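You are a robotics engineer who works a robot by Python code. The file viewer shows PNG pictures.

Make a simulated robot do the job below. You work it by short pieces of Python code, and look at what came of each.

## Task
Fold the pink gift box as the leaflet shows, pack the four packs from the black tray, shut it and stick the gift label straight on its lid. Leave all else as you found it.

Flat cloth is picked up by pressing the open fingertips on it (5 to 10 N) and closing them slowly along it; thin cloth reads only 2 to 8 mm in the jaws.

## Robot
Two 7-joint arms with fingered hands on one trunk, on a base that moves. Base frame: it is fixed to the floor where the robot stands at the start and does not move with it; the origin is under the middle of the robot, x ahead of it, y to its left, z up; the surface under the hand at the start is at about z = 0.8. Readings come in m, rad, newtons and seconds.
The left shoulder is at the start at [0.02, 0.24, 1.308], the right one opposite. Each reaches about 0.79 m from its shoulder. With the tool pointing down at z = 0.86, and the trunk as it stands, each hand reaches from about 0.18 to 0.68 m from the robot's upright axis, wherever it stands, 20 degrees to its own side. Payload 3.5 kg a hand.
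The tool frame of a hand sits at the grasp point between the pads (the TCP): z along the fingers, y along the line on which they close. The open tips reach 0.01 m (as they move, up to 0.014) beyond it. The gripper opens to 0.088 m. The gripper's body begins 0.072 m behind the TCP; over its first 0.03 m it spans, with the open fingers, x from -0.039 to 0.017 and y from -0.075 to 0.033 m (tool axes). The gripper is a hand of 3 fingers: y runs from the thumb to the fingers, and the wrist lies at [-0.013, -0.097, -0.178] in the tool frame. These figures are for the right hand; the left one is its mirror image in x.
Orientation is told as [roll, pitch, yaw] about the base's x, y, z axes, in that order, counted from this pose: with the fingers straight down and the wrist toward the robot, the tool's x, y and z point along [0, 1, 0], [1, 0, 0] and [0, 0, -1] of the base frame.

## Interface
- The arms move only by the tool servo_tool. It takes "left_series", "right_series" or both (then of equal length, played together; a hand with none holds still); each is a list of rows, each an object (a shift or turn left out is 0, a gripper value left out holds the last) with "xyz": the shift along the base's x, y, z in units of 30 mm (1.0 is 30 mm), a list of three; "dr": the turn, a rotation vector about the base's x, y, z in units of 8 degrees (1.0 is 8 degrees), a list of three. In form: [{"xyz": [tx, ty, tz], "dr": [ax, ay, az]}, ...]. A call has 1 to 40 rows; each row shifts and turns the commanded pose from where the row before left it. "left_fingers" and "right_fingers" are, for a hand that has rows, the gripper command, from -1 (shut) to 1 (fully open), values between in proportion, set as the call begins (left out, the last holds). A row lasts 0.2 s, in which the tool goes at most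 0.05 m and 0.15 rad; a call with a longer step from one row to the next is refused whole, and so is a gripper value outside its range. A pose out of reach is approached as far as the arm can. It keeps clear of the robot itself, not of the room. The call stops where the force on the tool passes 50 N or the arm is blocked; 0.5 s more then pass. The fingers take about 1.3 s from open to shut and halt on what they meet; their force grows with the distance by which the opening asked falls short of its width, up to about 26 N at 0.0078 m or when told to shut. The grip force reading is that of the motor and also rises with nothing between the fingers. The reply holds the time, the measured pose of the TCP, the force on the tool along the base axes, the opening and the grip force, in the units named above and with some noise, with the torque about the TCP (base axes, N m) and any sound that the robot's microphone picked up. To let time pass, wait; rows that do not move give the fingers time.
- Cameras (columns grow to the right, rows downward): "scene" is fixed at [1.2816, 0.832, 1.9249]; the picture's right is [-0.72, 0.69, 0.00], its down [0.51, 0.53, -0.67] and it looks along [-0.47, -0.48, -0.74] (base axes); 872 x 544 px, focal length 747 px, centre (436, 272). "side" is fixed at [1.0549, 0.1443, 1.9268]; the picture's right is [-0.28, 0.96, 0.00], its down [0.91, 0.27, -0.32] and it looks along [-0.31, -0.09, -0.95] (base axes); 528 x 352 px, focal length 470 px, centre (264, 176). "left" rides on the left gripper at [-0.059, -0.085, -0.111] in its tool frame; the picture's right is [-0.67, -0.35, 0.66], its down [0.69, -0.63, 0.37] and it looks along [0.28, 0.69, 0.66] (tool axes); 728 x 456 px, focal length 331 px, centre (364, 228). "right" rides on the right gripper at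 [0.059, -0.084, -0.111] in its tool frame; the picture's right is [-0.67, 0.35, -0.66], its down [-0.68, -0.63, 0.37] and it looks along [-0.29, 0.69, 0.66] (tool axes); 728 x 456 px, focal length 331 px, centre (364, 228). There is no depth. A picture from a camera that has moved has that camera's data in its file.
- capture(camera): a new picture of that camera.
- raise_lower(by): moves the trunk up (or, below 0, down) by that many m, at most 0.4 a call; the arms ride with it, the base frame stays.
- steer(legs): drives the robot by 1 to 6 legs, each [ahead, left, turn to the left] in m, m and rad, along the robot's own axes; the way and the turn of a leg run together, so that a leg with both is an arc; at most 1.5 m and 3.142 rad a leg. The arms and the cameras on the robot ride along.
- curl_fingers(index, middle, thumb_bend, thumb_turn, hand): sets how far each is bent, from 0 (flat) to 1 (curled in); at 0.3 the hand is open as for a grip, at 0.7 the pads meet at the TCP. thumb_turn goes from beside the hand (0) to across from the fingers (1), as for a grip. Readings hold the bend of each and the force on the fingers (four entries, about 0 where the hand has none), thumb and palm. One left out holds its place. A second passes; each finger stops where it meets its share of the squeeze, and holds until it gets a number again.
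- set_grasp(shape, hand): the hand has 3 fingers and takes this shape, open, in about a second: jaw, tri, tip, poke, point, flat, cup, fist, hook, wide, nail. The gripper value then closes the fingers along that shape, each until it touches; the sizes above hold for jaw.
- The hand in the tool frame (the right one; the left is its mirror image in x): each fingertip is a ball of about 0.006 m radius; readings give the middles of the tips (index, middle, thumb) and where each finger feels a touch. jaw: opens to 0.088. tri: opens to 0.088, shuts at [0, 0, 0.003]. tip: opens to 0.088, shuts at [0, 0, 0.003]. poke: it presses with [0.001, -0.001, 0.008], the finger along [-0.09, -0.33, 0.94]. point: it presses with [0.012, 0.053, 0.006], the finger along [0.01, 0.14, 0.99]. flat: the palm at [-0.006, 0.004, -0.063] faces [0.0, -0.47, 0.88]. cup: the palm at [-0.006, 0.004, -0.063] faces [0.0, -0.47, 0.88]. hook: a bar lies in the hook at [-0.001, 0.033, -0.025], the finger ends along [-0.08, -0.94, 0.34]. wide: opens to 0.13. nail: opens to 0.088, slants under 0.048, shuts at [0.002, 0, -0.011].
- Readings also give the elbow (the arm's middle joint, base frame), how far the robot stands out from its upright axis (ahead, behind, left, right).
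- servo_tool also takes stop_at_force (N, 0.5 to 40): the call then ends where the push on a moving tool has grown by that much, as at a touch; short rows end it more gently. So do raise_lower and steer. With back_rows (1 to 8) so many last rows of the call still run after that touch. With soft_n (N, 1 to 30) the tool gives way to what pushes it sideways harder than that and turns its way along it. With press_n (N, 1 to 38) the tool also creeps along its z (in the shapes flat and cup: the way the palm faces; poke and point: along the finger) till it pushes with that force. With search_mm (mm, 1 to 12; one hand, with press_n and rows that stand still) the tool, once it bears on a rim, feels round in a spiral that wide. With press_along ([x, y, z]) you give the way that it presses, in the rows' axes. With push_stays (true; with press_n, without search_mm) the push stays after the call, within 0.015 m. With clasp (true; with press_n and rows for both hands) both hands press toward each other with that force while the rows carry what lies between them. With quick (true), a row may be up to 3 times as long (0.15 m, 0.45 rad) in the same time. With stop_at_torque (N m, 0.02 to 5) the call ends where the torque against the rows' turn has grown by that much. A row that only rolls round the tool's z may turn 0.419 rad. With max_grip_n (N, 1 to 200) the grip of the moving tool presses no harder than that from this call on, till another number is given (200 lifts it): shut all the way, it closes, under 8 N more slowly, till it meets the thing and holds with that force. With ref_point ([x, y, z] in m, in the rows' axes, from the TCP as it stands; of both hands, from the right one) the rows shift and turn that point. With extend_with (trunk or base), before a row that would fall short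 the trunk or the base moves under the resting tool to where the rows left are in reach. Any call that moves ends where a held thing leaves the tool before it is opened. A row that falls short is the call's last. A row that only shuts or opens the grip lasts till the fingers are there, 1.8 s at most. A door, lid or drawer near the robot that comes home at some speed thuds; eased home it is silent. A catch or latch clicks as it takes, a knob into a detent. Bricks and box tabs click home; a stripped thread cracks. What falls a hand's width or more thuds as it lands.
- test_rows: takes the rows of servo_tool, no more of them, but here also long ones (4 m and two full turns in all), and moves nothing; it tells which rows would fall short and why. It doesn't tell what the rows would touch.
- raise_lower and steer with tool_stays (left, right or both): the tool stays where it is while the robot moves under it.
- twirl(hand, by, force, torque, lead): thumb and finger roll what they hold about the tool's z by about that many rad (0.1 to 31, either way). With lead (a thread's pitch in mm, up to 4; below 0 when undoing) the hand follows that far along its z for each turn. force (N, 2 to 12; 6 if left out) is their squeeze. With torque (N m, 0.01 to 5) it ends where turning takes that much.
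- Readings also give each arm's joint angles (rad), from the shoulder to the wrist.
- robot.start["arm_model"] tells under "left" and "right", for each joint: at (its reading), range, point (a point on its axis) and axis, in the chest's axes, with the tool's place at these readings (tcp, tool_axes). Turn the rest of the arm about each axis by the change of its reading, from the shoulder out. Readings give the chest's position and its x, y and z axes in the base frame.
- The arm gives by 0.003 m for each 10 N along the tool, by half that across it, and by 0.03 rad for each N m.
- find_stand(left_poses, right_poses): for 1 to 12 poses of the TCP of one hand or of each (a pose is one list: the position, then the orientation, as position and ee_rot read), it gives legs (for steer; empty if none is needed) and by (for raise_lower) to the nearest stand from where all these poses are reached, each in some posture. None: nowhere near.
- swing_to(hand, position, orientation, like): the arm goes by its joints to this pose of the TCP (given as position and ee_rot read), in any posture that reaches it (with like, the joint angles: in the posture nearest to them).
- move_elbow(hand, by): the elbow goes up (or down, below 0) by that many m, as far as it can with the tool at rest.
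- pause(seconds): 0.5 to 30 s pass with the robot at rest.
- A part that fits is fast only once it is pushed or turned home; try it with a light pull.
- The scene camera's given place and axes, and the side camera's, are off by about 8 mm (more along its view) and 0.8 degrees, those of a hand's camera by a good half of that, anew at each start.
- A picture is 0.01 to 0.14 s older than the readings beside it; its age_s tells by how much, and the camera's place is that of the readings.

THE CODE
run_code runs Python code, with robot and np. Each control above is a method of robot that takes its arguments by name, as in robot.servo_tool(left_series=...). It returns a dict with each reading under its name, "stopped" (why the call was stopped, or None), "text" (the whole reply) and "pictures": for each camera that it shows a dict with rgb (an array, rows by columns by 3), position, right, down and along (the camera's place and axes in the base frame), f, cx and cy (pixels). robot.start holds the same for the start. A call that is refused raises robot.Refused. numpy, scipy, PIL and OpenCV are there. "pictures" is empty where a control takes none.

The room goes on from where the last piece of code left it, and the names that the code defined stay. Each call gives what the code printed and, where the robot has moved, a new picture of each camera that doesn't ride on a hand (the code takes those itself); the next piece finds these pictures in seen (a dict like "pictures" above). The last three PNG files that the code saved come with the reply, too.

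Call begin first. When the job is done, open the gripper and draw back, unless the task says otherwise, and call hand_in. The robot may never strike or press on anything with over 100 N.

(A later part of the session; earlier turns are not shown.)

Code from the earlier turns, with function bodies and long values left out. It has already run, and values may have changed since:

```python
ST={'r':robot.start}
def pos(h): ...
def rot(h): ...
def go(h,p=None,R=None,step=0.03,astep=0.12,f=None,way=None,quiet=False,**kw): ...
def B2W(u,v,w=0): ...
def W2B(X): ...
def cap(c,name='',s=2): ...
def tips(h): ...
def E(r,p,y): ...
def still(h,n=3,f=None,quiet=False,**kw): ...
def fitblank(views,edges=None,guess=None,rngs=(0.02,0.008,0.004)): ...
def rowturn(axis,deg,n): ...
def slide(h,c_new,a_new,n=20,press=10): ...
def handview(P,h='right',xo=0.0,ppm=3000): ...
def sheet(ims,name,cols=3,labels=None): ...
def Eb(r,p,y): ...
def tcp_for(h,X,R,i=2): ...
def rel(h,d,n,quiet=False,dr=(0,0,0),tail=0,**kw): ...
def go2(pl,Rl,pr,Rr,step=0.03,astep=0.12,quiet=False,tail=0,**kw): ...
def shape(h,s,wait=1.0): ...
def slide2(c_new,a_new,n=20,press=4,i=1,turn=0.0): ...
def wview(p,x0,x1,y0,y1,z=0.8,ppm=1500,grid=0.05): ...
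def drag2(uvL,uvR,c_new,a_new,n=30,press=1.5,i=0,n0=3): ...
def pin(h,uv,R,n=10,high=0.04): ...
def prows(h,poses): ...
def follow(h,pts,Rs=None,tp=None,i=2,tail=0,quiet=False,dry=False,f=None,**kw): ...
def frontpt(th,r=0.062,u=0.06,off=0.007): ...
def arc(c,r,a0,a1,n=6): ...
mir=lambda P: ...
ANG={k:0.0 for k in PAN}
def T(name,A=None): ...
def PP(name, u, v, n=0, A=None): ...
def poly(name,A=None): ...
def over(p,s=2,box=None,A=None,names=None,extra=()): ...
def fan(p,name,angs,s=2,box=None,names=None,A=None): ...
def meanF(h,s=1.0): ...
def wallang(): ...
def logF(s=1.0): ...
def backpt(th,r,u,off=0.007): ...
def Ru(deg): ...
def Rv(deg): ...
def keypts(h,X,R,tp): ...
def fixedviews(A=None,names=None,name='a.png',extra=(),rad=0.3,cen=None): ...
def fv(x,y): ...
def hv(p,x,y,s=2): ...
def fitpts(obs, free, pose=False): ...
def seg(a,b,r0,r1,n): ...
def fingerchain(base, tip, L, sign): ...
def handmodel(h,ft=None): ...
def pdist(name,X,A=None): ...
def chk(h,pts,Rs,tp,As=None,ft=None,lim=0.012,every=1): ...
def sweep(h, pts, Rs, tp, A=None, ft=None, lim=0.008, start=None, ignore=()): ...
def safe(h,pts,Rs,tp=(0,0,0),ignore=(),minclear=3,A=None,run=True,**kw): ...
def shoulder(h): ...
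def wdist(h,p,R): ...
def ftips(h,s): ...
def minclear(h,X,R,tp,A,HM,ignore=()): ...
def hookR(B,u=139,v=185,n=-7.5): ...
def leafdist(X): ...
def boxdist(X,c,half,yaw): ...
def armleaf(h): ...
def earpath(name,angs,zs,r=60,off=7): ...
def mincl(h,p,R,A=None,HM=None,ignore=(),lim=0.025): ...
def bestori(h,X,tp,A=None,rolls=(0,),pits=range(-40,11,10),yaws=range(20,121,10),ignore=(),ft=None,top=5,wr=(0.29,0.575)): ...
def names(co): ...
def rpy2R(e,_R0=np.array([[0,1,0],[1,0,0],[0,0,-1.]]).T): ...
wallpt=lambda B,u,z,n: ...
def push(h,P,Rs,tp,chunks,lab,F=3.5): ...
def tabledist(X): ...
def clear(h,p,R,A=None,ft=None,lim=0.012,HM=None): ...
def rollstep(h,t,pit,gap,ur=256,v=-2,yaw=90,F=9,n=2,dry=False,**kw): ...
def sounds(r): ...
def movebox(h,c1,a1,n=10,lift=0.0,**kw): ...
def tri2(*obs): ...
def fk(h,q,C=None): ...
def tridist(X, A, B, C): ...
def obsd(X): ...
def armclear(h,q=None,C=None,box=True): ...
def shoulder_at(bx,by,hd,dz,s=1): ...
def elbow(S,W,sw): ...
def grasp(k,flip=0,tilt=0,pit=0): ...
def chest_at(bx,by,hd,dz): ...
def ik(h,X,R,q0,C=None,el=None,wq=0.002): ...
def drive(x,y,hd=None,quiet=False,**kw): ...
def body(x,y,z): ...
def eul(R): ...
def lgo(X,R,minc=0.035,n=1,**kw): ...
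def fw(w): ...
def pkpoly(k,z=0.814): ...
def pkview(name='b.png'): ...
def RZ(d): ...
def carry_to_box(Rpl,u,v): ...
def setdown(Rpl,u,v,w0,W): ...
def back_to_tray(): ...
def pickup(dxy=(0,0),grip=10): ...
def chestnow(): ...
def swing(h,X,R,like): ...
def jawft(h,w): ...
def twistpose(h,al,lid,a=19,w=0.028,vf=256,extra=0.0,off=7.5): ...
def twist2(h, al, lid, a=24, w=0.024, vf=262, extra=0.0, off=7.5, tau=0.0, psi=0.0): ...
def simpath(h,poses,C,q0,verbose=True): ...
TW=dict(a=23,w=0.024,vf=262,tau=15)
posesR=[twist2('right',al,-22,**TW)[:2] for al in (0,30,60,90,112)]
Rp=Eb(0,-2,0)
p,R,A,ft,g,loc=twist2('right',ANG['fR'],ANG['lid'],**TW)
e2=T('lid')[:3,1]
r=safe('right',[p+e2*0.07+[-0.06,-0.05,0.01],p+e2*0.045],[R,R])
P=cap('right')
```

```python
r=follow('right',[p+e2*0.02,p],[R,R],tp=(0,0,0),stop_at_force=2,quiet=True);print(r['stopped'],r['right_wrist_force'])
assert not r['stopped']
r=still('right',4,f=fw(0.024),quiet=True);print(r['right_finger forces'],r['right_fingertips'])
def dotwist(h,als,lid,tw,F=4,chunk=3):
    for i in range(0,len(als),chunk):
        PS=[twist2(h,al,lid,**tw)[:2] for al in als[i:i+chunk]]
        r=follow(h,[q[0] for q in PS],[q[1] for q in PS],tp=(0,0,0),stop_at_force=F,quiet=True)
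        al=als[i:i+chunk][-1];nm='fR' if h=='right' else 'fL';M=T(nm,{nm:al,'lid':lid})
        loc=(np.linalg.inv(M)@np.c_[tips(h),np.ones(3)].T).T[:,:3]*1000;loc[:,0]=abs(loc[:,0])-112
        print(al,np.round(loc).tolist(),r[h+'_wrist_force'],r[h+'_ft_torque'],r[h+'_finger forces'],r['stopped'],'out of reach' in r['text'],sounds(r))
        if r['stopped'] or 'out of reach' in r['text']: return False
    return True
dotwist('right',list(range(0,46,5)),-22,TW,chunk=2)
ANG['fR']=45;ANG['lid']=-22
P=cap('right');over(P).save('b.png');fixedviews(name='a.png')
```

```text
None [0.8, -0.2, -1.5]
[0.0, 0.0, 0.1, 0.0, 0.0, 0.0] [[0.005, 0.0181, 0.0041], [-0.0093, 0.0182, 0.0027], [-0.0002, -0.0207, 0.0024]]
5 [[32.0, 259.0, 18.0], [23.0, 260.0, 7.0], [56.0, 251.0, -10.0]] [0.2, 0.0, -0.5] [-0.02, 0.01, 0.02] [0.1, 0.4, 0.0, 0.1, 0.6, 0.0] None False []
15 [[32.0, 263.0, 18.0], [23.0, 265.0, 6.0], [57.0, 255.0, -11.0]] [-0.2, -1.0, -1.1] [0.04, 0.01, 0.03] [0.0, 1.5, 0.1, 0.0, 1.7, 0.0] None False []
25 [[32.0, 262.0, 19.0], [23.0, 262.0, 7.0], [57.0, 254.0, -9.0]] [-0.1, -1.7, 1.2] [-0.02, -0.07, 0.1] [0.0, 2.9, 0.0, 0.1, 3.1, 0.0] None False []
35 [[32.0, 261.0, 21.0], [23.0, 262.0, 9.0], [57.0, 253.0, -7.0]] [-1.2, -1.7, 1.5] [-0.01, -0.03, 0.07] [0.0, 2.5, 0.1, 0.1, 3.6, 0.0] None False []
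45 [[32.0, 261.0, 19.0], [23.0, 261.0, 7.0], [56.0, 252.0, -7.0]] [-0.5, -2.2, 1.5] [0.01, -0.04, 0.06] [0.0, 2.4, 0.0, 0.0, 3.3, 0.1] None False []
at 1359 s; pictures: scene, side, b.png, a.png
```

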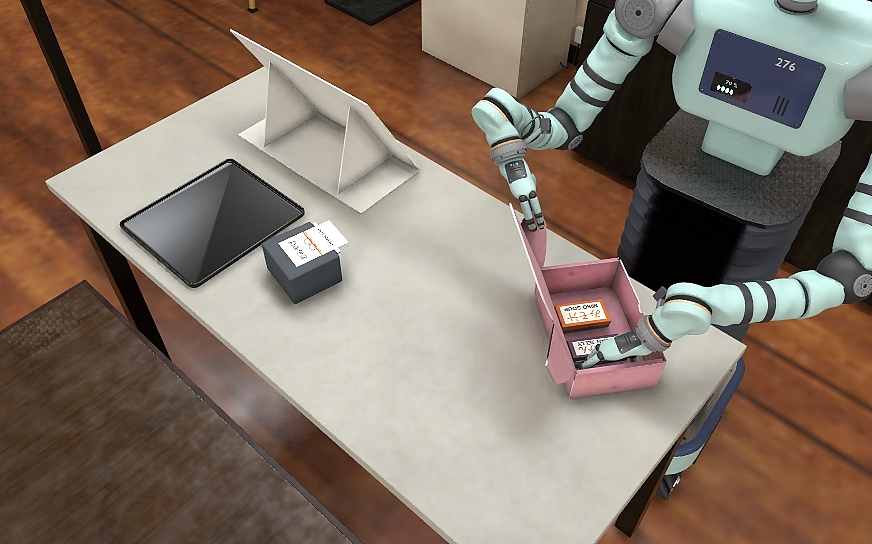

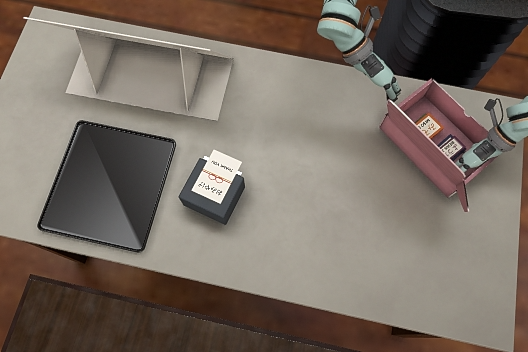

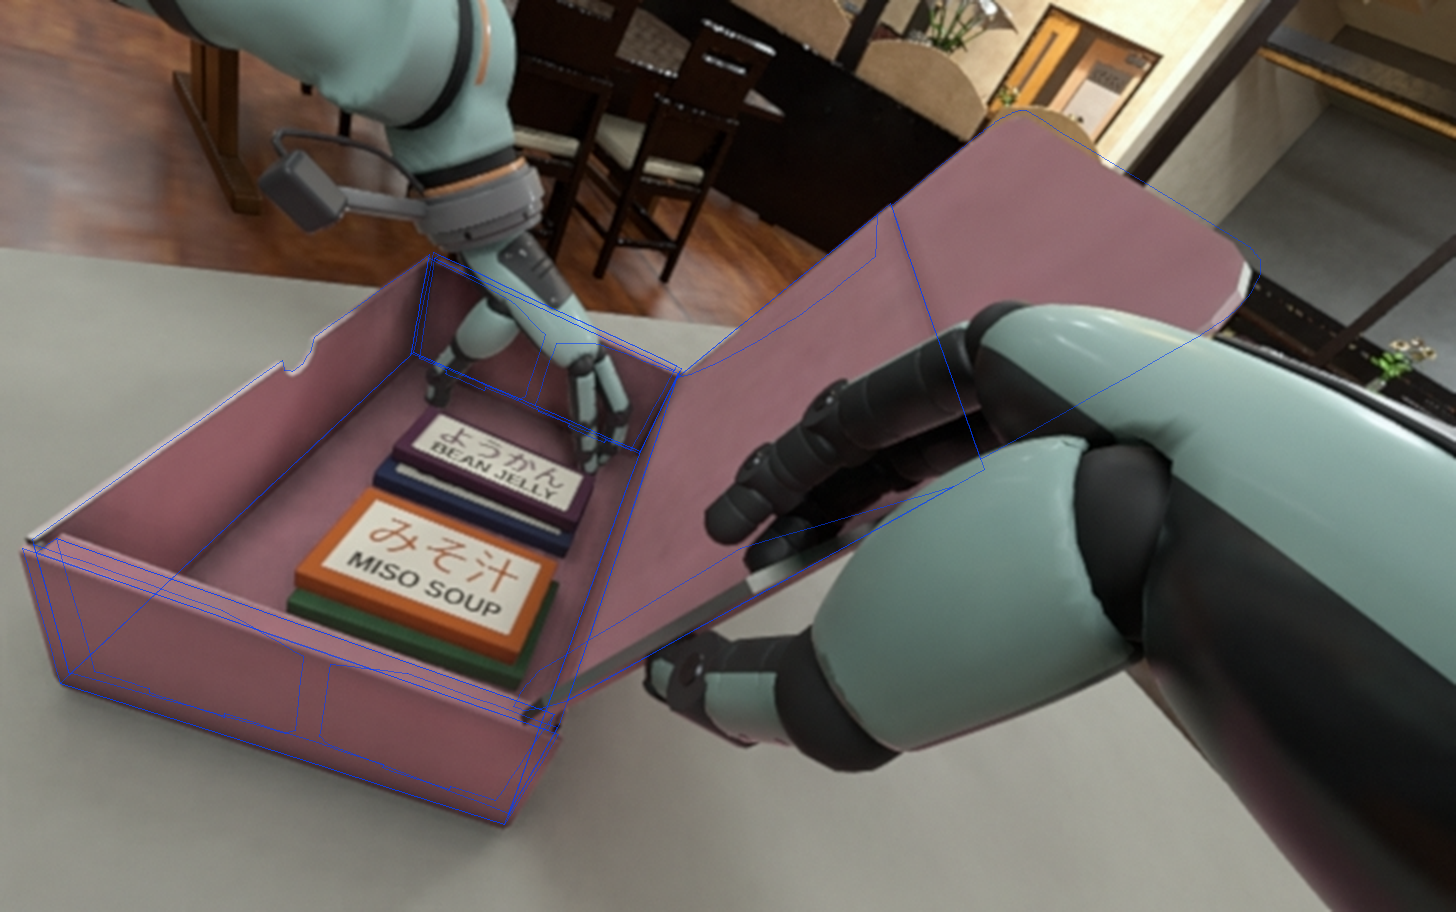

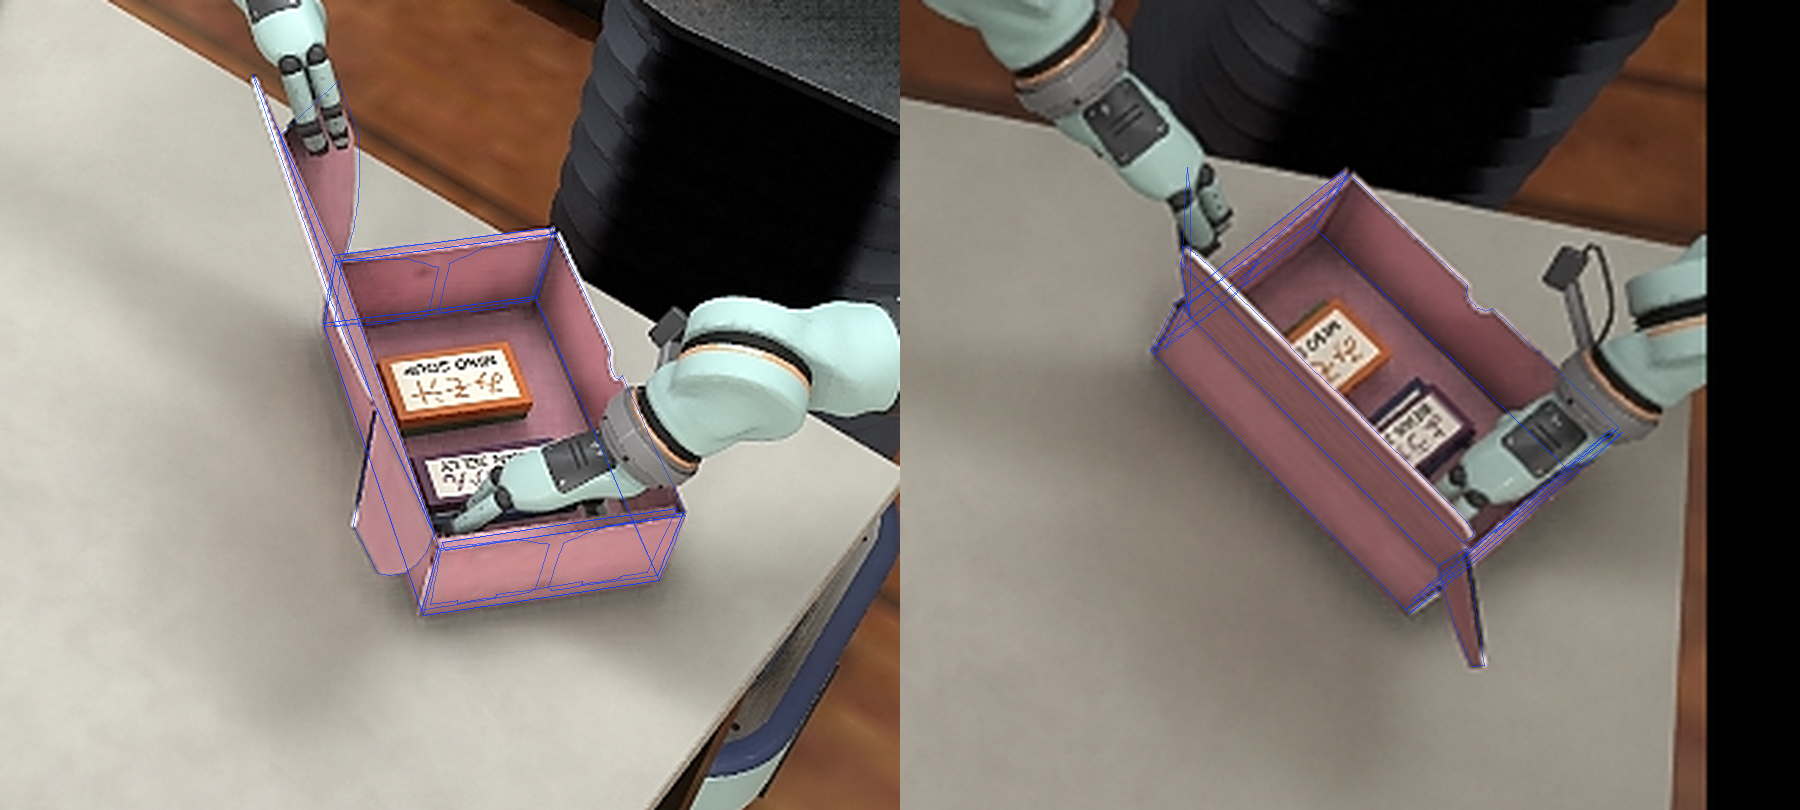

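```python
ok=dotwist('right',list(range(50,116,5)),-22,TW,chunk=2)
ANG['fR']=112
print(ST['r']['right_joint angles'],armclear('right'))
P=cap('right');over(P).save('b.png');P=cap('left');over(P).save('c.png');fixedviews(name='a.png')
```

```text
55 [[31.0, 260.0, 18.0], [22.0, 261.0, 7.0], [56.0, 252.0, -9.0]] [0.2, -0.3, 0.0] [0.04, -0.01, 0.11] [0.0, 3.1, 0.0, 0.0, 3.0, 0.0] None False []
65 [[31.0, 261.0, 18.0], [21.0, 262.0, 7.0], [55.0, 253.0, -8.0]] [-0.7, -0.7, -3.0] [-0.01, -0.01, 0.1] [0.0, 2.6, 0.0, 0.0, 2.9, 0.1] None False []
75 [[32.0, 263.0, 19.0], [23.0, 263.0, 8.0], [56.0, 255.0, -8.0]] [-0.1, -0.1, -1.2] [0.01, 0.02, 0.05] [0.0, 2.2, 0.1, 0.0, 2.6, 0.0] None False []
85 [[30.0, 260.0, 18.0], [22.0, 261.0, 7.0], [55.0, 253.0, -9.0]] [-1.2, -0.5, 2.2] [0.02, -0.02, 0.12] [0.0, 2.8, 0.0, 0.0, 3.0, 0.1] None False []
95 [[31.0, 261.0, 18.0], [23.0, 261.0, 6.0], [56.0, 252.0, -9.0]] [-1.4, -0.5, 0.9] [-0.01, 0.01, 0.06] [0.1, 2.1, 0.0, 0.0, 2.4, 0.0] None False []
105 [[32.0, 260.0, 19.0], [24.0, 261.0, 8.0], [57.0, 251.0, -8.0]] [-1.7, -0.1, -0.8] [0.0, -0.02, 0.1] [0.0, 1.5, 0.1, 0.0, 2.2, 0.0] None False []
115 [[33.0, 261.0, 19.0], [23.0, 262.0, 9.0], [57.0, 253.0, -7.0]] [-0.5, -0.2, -0.4] [-0.06, -0.08, 0.14] [0.1, 3.4, 0.1, 0.0, 2.3, 0.1] None False []
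[0.45, 0.112, -0.197, 2.145, 1.1, -2.822, 2.009] (0.073, 'box')
at 1371 s; pictures: scene, side, b.png, c.png, a.png
```

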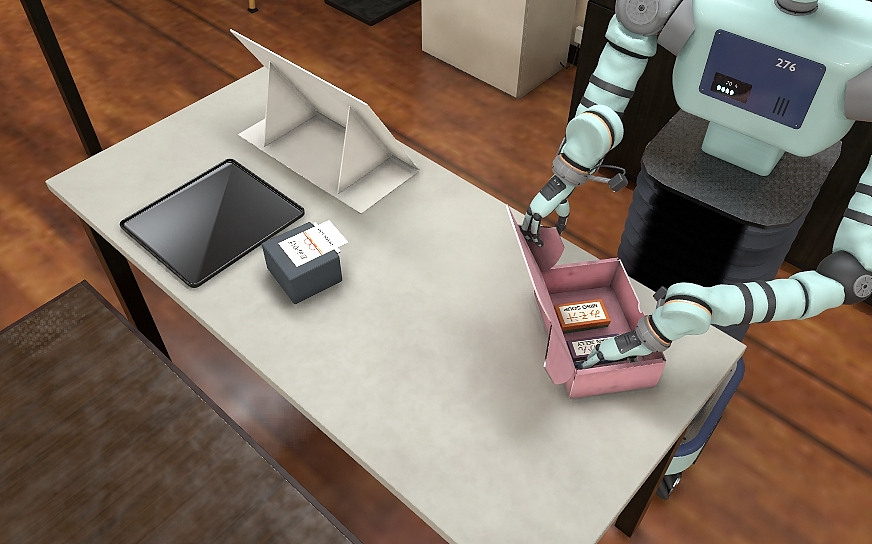

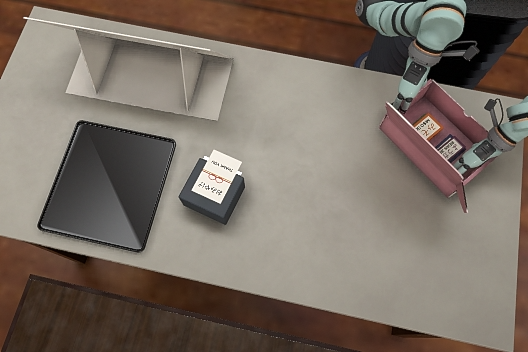

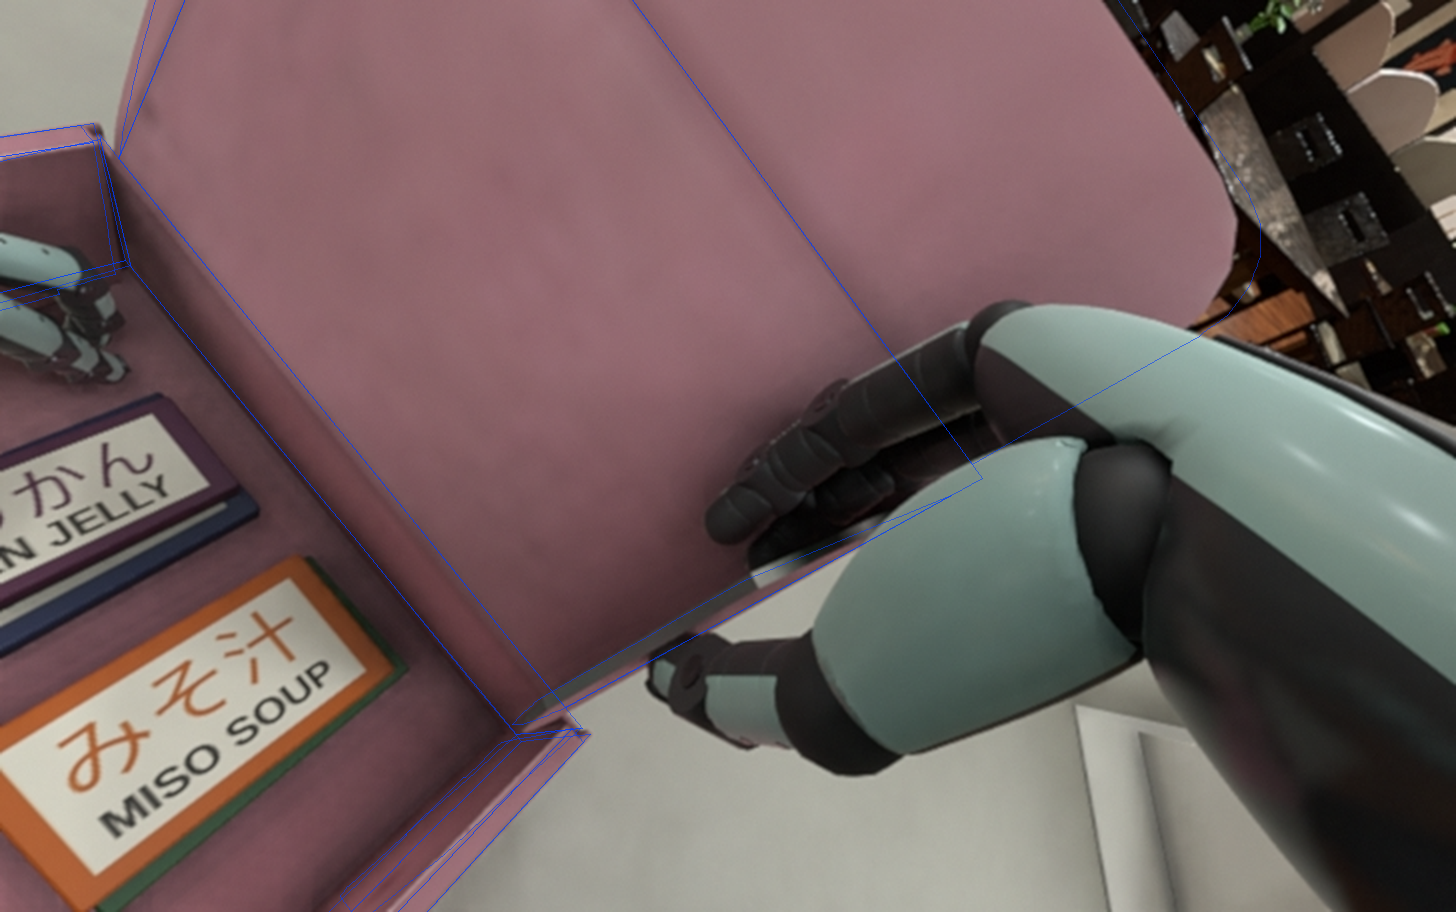

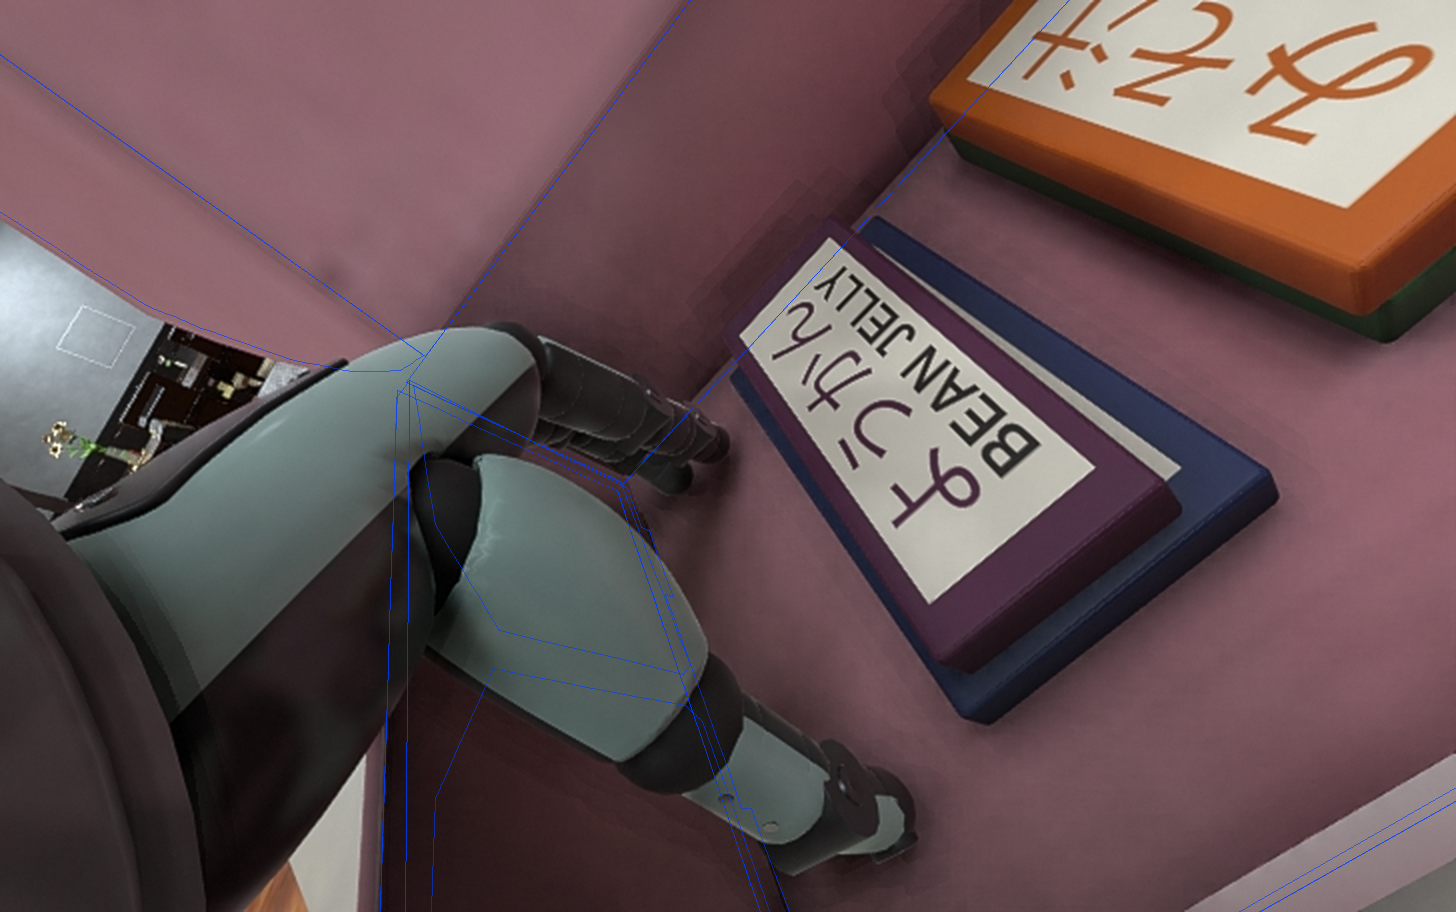

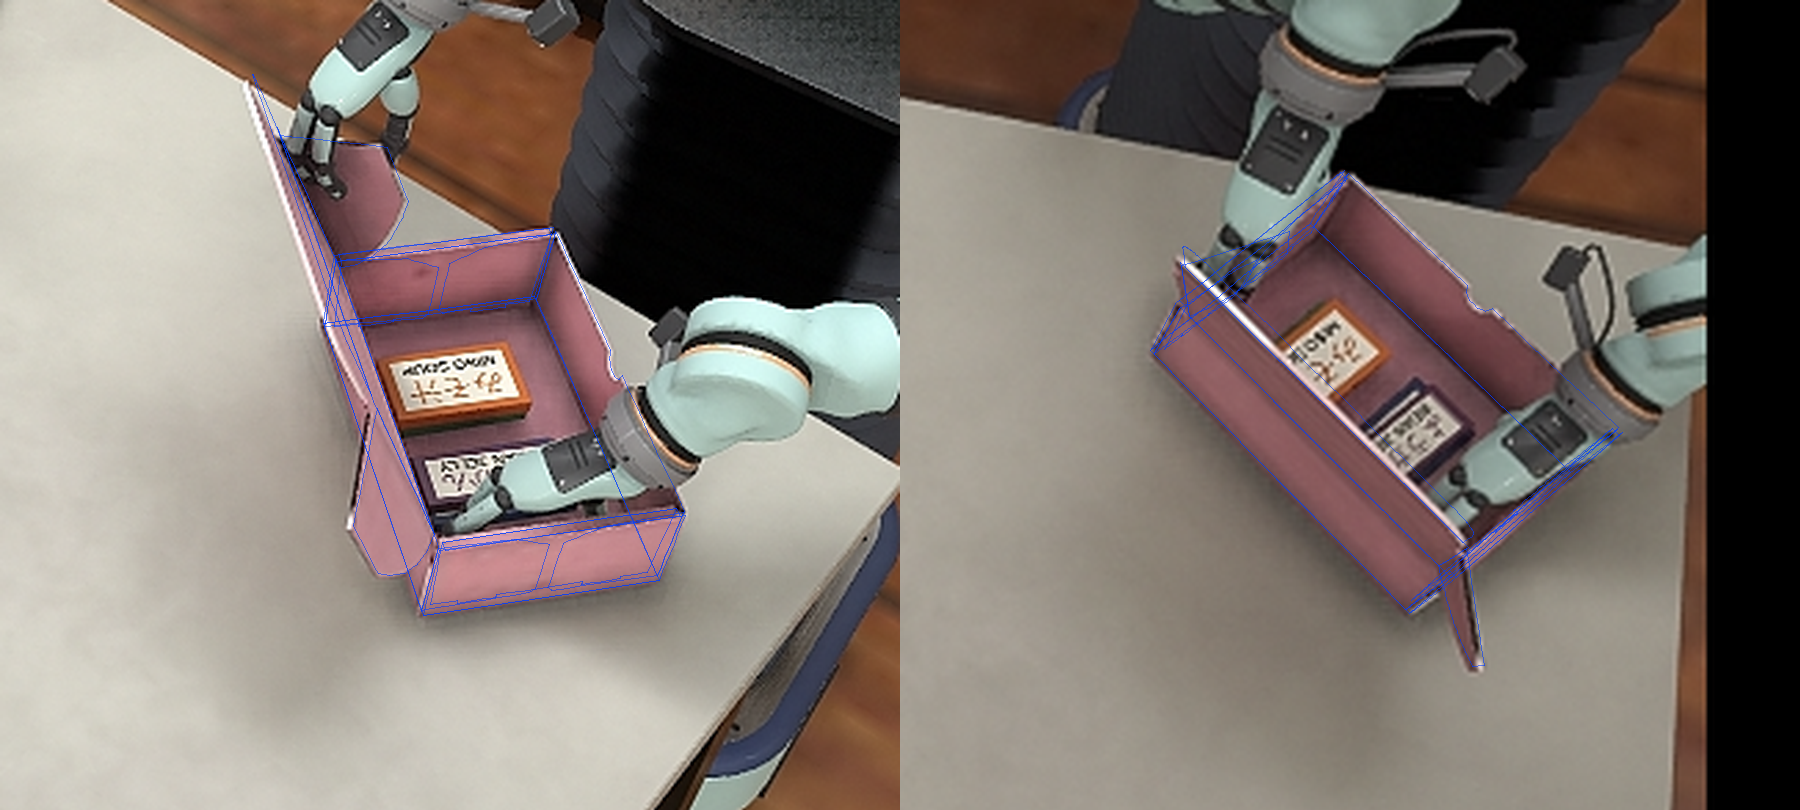

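```python
ok=dotwist('right',[108,100,94,88,84,80],-22,TW,chunk=1)
```

```text
108 [[30.0, 261.0, 18.0], [21.0, 263.0, 8.0], [55.0, 253.0, -8.0]] [-0.2, 1.1, -0.2] [0.02, 0.0, 0.13] [0.1, 3.7, 0.0, 0.0, 2.3, 0.1] None False []
100 [[32.0, 261.0, 19.0], [23.0, 263.0, 9.0], [56.0, 253.0, -7.0]] [0.1, 0.8, 0.6] [0.03, 0.01, 0.06] [0.0, 2.4, 0.0, 0.0, 1.6, 0.0] None False []
94 [[34.0, 261.0, 19.0], [25.0, 263.0, 9.0], [58.0, 254.0, -7.0]] [0.8, 0.2, 0.7] [0.02, 0.04, 0.06] [0.0, 2.4, 0.1, 0.0, 1.2, 0.1] None False []
88 [[30.0, 262.0, 18.0], [22.0, 263.0, 8.0], [54.0, 255.0, -8.0]] [0.2, 1.7, 0.2] [-0.01, 0.0, 0.06] [0.1, 2.5, 0.0, 0.1, 1.1, 0.0] None False []
84 [[33.0, 260.0, 19.0], [23.0, 261.0, 7.0], [57.0, 251.0, -8.0]] [1.5, 1.2, 1.9] [0.02, -0.01, 0.09] [0.0, 3.1, 0.0, 0.1, 1.2, 0.0] None False []
80 [[31.0, 261.0, 18.0], [22.0, 261.0, 7.0], [56.0, 253.0, -9.0]] [0.7, 2.4, 0.0] [0.02, -0.01, 0.08] [0.1, 3.4, 0.1, 0.0, 1.4, 0.0] None False []
at 1378 s; pictures: scene, side
```

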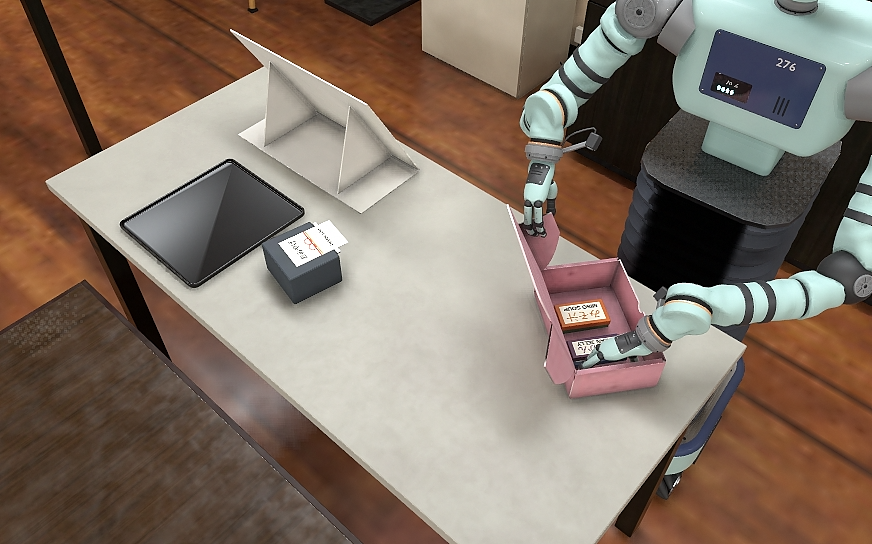

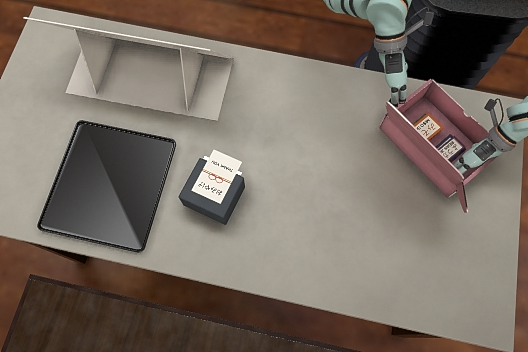

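```python
r=still('right',4,f=fw(0.036),quiet=True);print(r['right_finger forces'])
e2=T('lid')[:3,1];nn=T('lid')[:3,2]
r=rel('right',e2*0.06+nn*0.008,6,stop_at_force=2.5)
ANG['fR']=79;ANG['lid']=-19
P=cap('right');over(P).save('b.png');fixedviews(name='a.png')
```

```text
[0.1, 0.0, 0.0, 0.0, 0.0, 0.1]
right p [0.4843 0.2802 1.0496] e [16.2 -0.3 12.4] F [-0.5, 0.2, 0.4] w 0.036 ff [0.0, 0.0, 0.0, 0.1, 0.0, 0.0]
  >> left_still pressing with: 16
  >> left_touch: [-, [0.0077, 0.0524, 0.0102], [-0.0031, -0.0541, 0.0063]]
  >> stops so far: 1, the hardest at 52 N
t 1384.5 stopped None
   tips [[98.5, 105.0, 247.2], [108.2, 114.5, 244.8], [138.1, 74.6, 247.6]]
at 1386 s; pictures: scene, side, b.png, a.png
```

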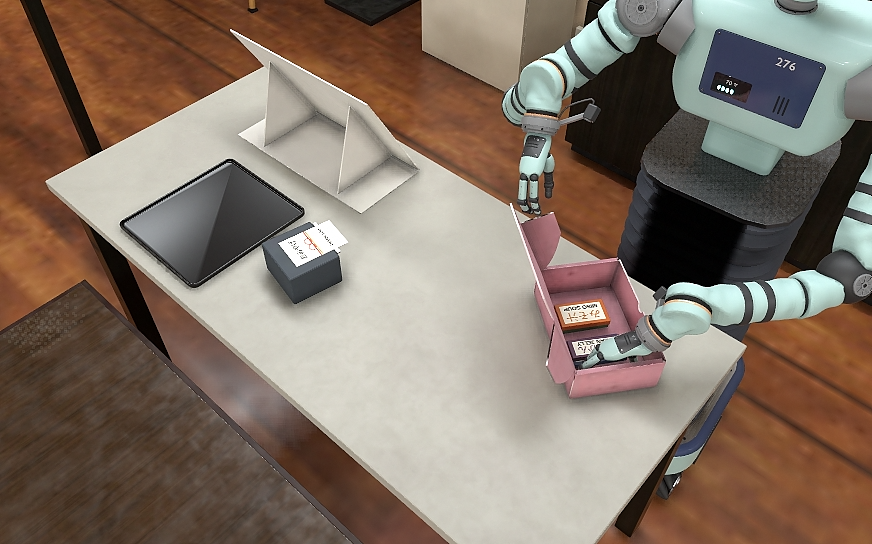

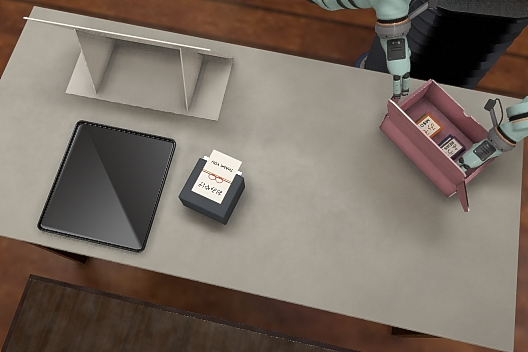

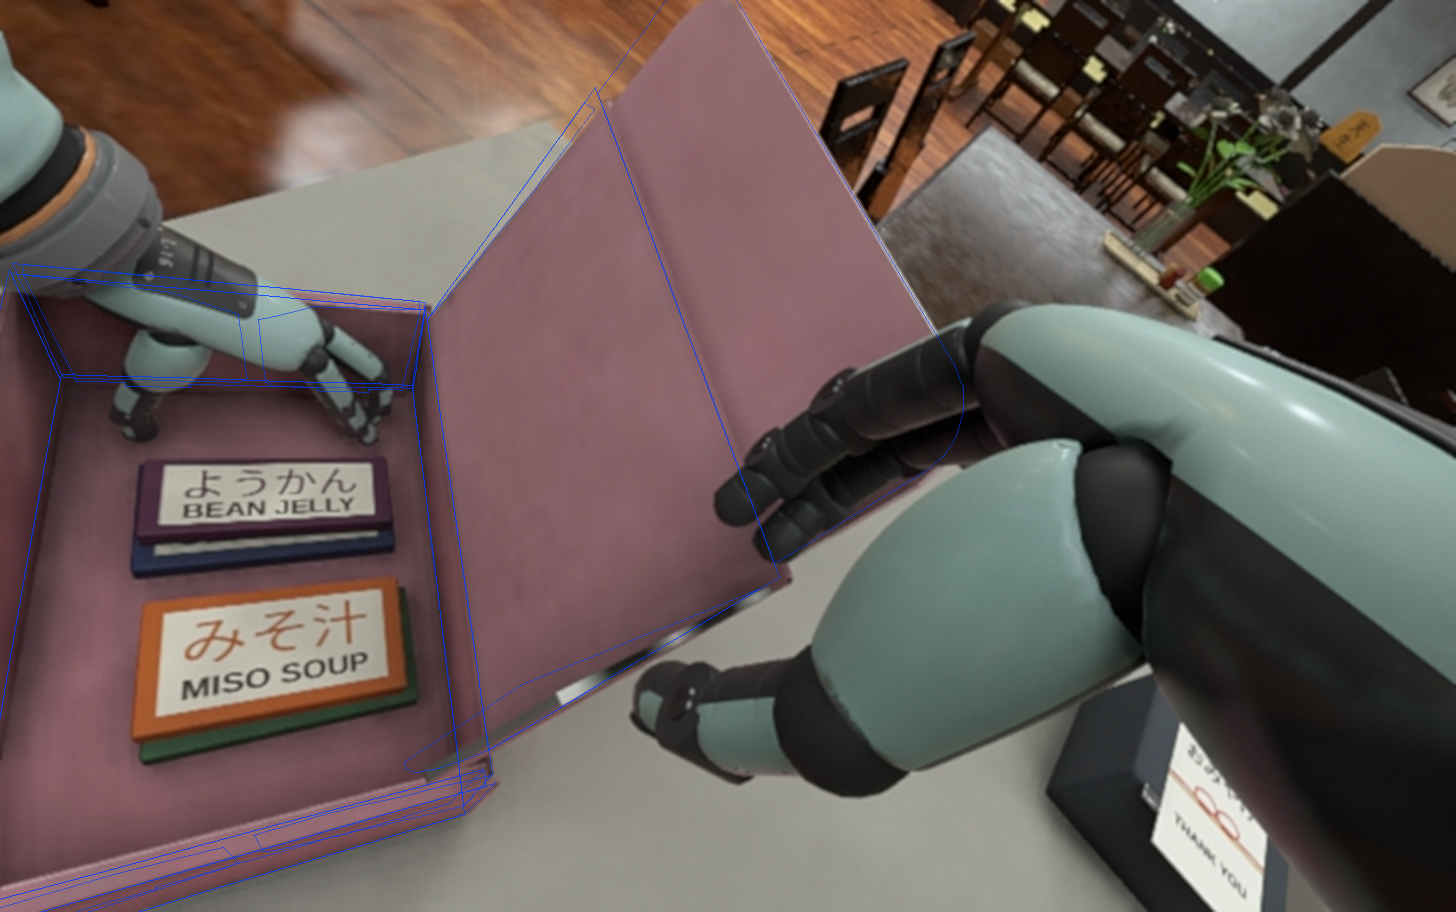

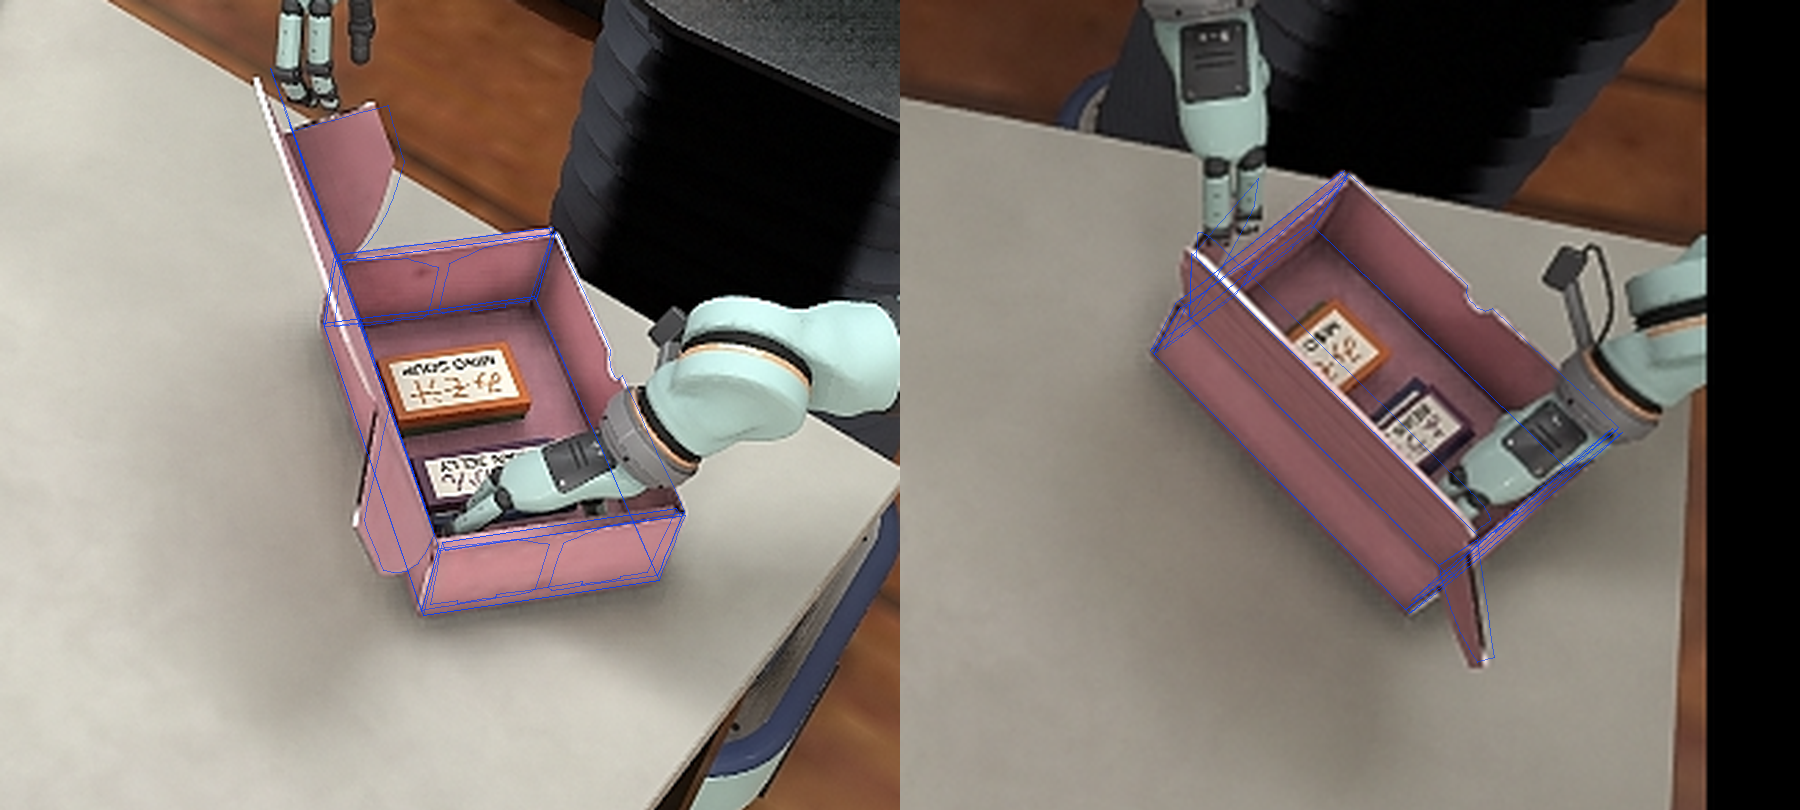

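```python
fitpts([('fR',176.5,279,fv(373,103)),('fR',176.5,222,fv(394,172)),('tuck',104,368,fv(257,79)),('tuck',104,368,fv(1193,251)),('fL',-176.5,279,fv(1484,656)),('fL',-176.5,279,fv(355,524))],['lid','fR','fL'])
r=rel('left',[0,0,0.03],3,quiet=True);r=rel('left',[0,0,0.10],4,quiet=True)
safe('left',[[0.40,0.68,1.03]],[E(0,-5,-30)],quiet=True)
Rg=Eb(0,0,90)
safe('right',[B2W(0.135,0.03,0.26),B2W(0.119,-0.012,0.17),B2W(0.118,-0.012,0.10)],[rot('right'),Rg,Rg])
r=safe('right',[B2W(0.118,-0.012,0.043)],[Rg],stop_at_force=3,minclear=0)
assert not r['stopped']
r=still('right',6,f=-1,max_grip_n=18)
print(np.round(W2B(tips('right'))*1000,1).tolist())
```

```text
{'lid': -21.8, 'fR': 79.7, 'fL': -32.8} [0.476  0.4316 0.8   ] -34.46134312436128 res mm [ 3.6  2.4  3.3 -7.2 -1.6 -2.8 -2.6 -2.4  0.9  5.4 -0.3  0.9]
6 every row is in reach
10 every row is in reach
right p [0.3968 0.3391 0.9005] e [-0.1 -0.1 55.3] F [0.8, 1.2, 0.4] w 0.036 ff [0.0, 0.1, 0.1, 0.0, 0.0, 0.0]
  >> stops so far: 1, the hardest at 52 N
t 1395.7 stopped None
   tips [[96.7, -17.6, 96.5], [97.4, -3.9, 98.0], [146.4, -13.3, 98.5]]
2 every row is in reach
right p [0.3985 0.3415 0.8447] e [-0.1  0.  55.9] F [0.6, 0.4, 0.5] w 0.036 ff [0.0, 0.0, 0.0, 0.0, 0.1, 0.1]
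  >> stops so far: 1, the hardest at 52 N
t 1398.5 stopped None
   tips [[93.8, -17.8, 40.7], [94.3, -4.1, 42.2], [143.5, -13.0, 42.7]]
right p [0.3986 0.3416 0.8443] e [-0.1 -0.1 55.9] F [0.6, 0.6, 0.6] w 0.0066 ff [8.9, 6.9, 0.0, 0.0, 15.7, 0.0]
  >> left_mean force: [0.04, 0.21, -0.07]
  >> right_mean force: [0.23, 0.15, -0.04]
  >> right_touch: [[0.0051, 0.0047, 0.0019], [-0.0077, 0.0052, 0.0036], [-0.0004, -0.0049, 0.0017]]
  >> stops so far: 1, the hardest at 52 N
t 1401.3 stopped None
[[109.6, -17.7, 41.8], [110.2, -5.3, 42.3], [126.7, -12.3, 42.9]]
at 1401 s; pictures: scene, side
```

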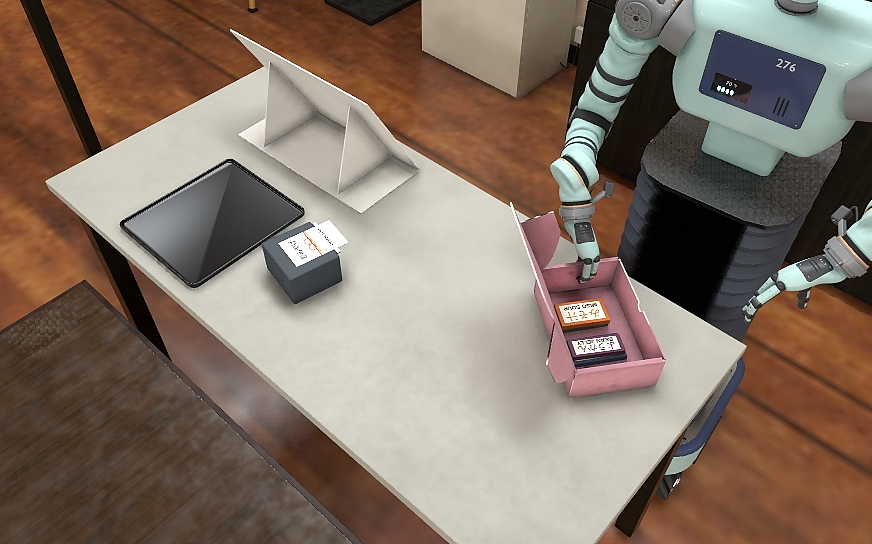

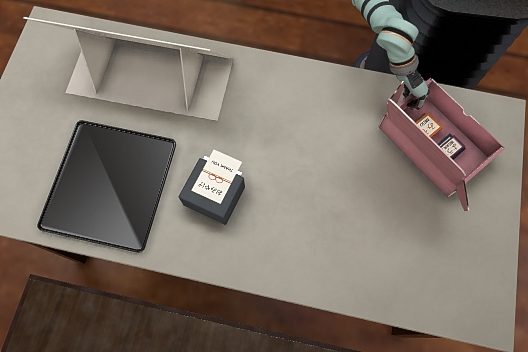

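```python
safe('left',[[0.27,0.78,1.03]],[E(0,-5,-30)],quiet=True)
movebox('right',[0.475,0.41,0.8],np.radians(44),n=30)
print(ST['r']['right_joint angles'],ST['r']['right_elbow'])
fixedviews(name='a.png')
```

```text
4 every row is in reach
30 every row is in reach
right p [0.5495 0.3168 0.8436] e [  0.3  -0.1 134.2] F [0.0, 0.3, 0.1] w 0.0057 ff [10.9, 5.5, 0.1, 0.0, 16.1, 0.1]
  >> left_mean force: [0.07, -0.17, -0.45]
  >> right_mean force: [0.42, -0.46, 0.0]
  >> right_touch: [[0.0045, 0.0057, 0.0033], [-0.0085, 0.0029, 0.0029], [-0.0008, -0.0048, 0.0022]]
  >> stops so far: 1, the hardest at 52 N
t 1409.7 stopped None
   tips [[54.5, 116.6, 40.5], [42.2, 120.2, 40.9], [54.3, 134.2, 42.2]]
[0.857, 0.367, -0.374, 0.831, 1.979, -2.197, -1.143] [0.3542, 0.166, 1.0628]
at 1410 s; pictures: scene, side, a.png
```

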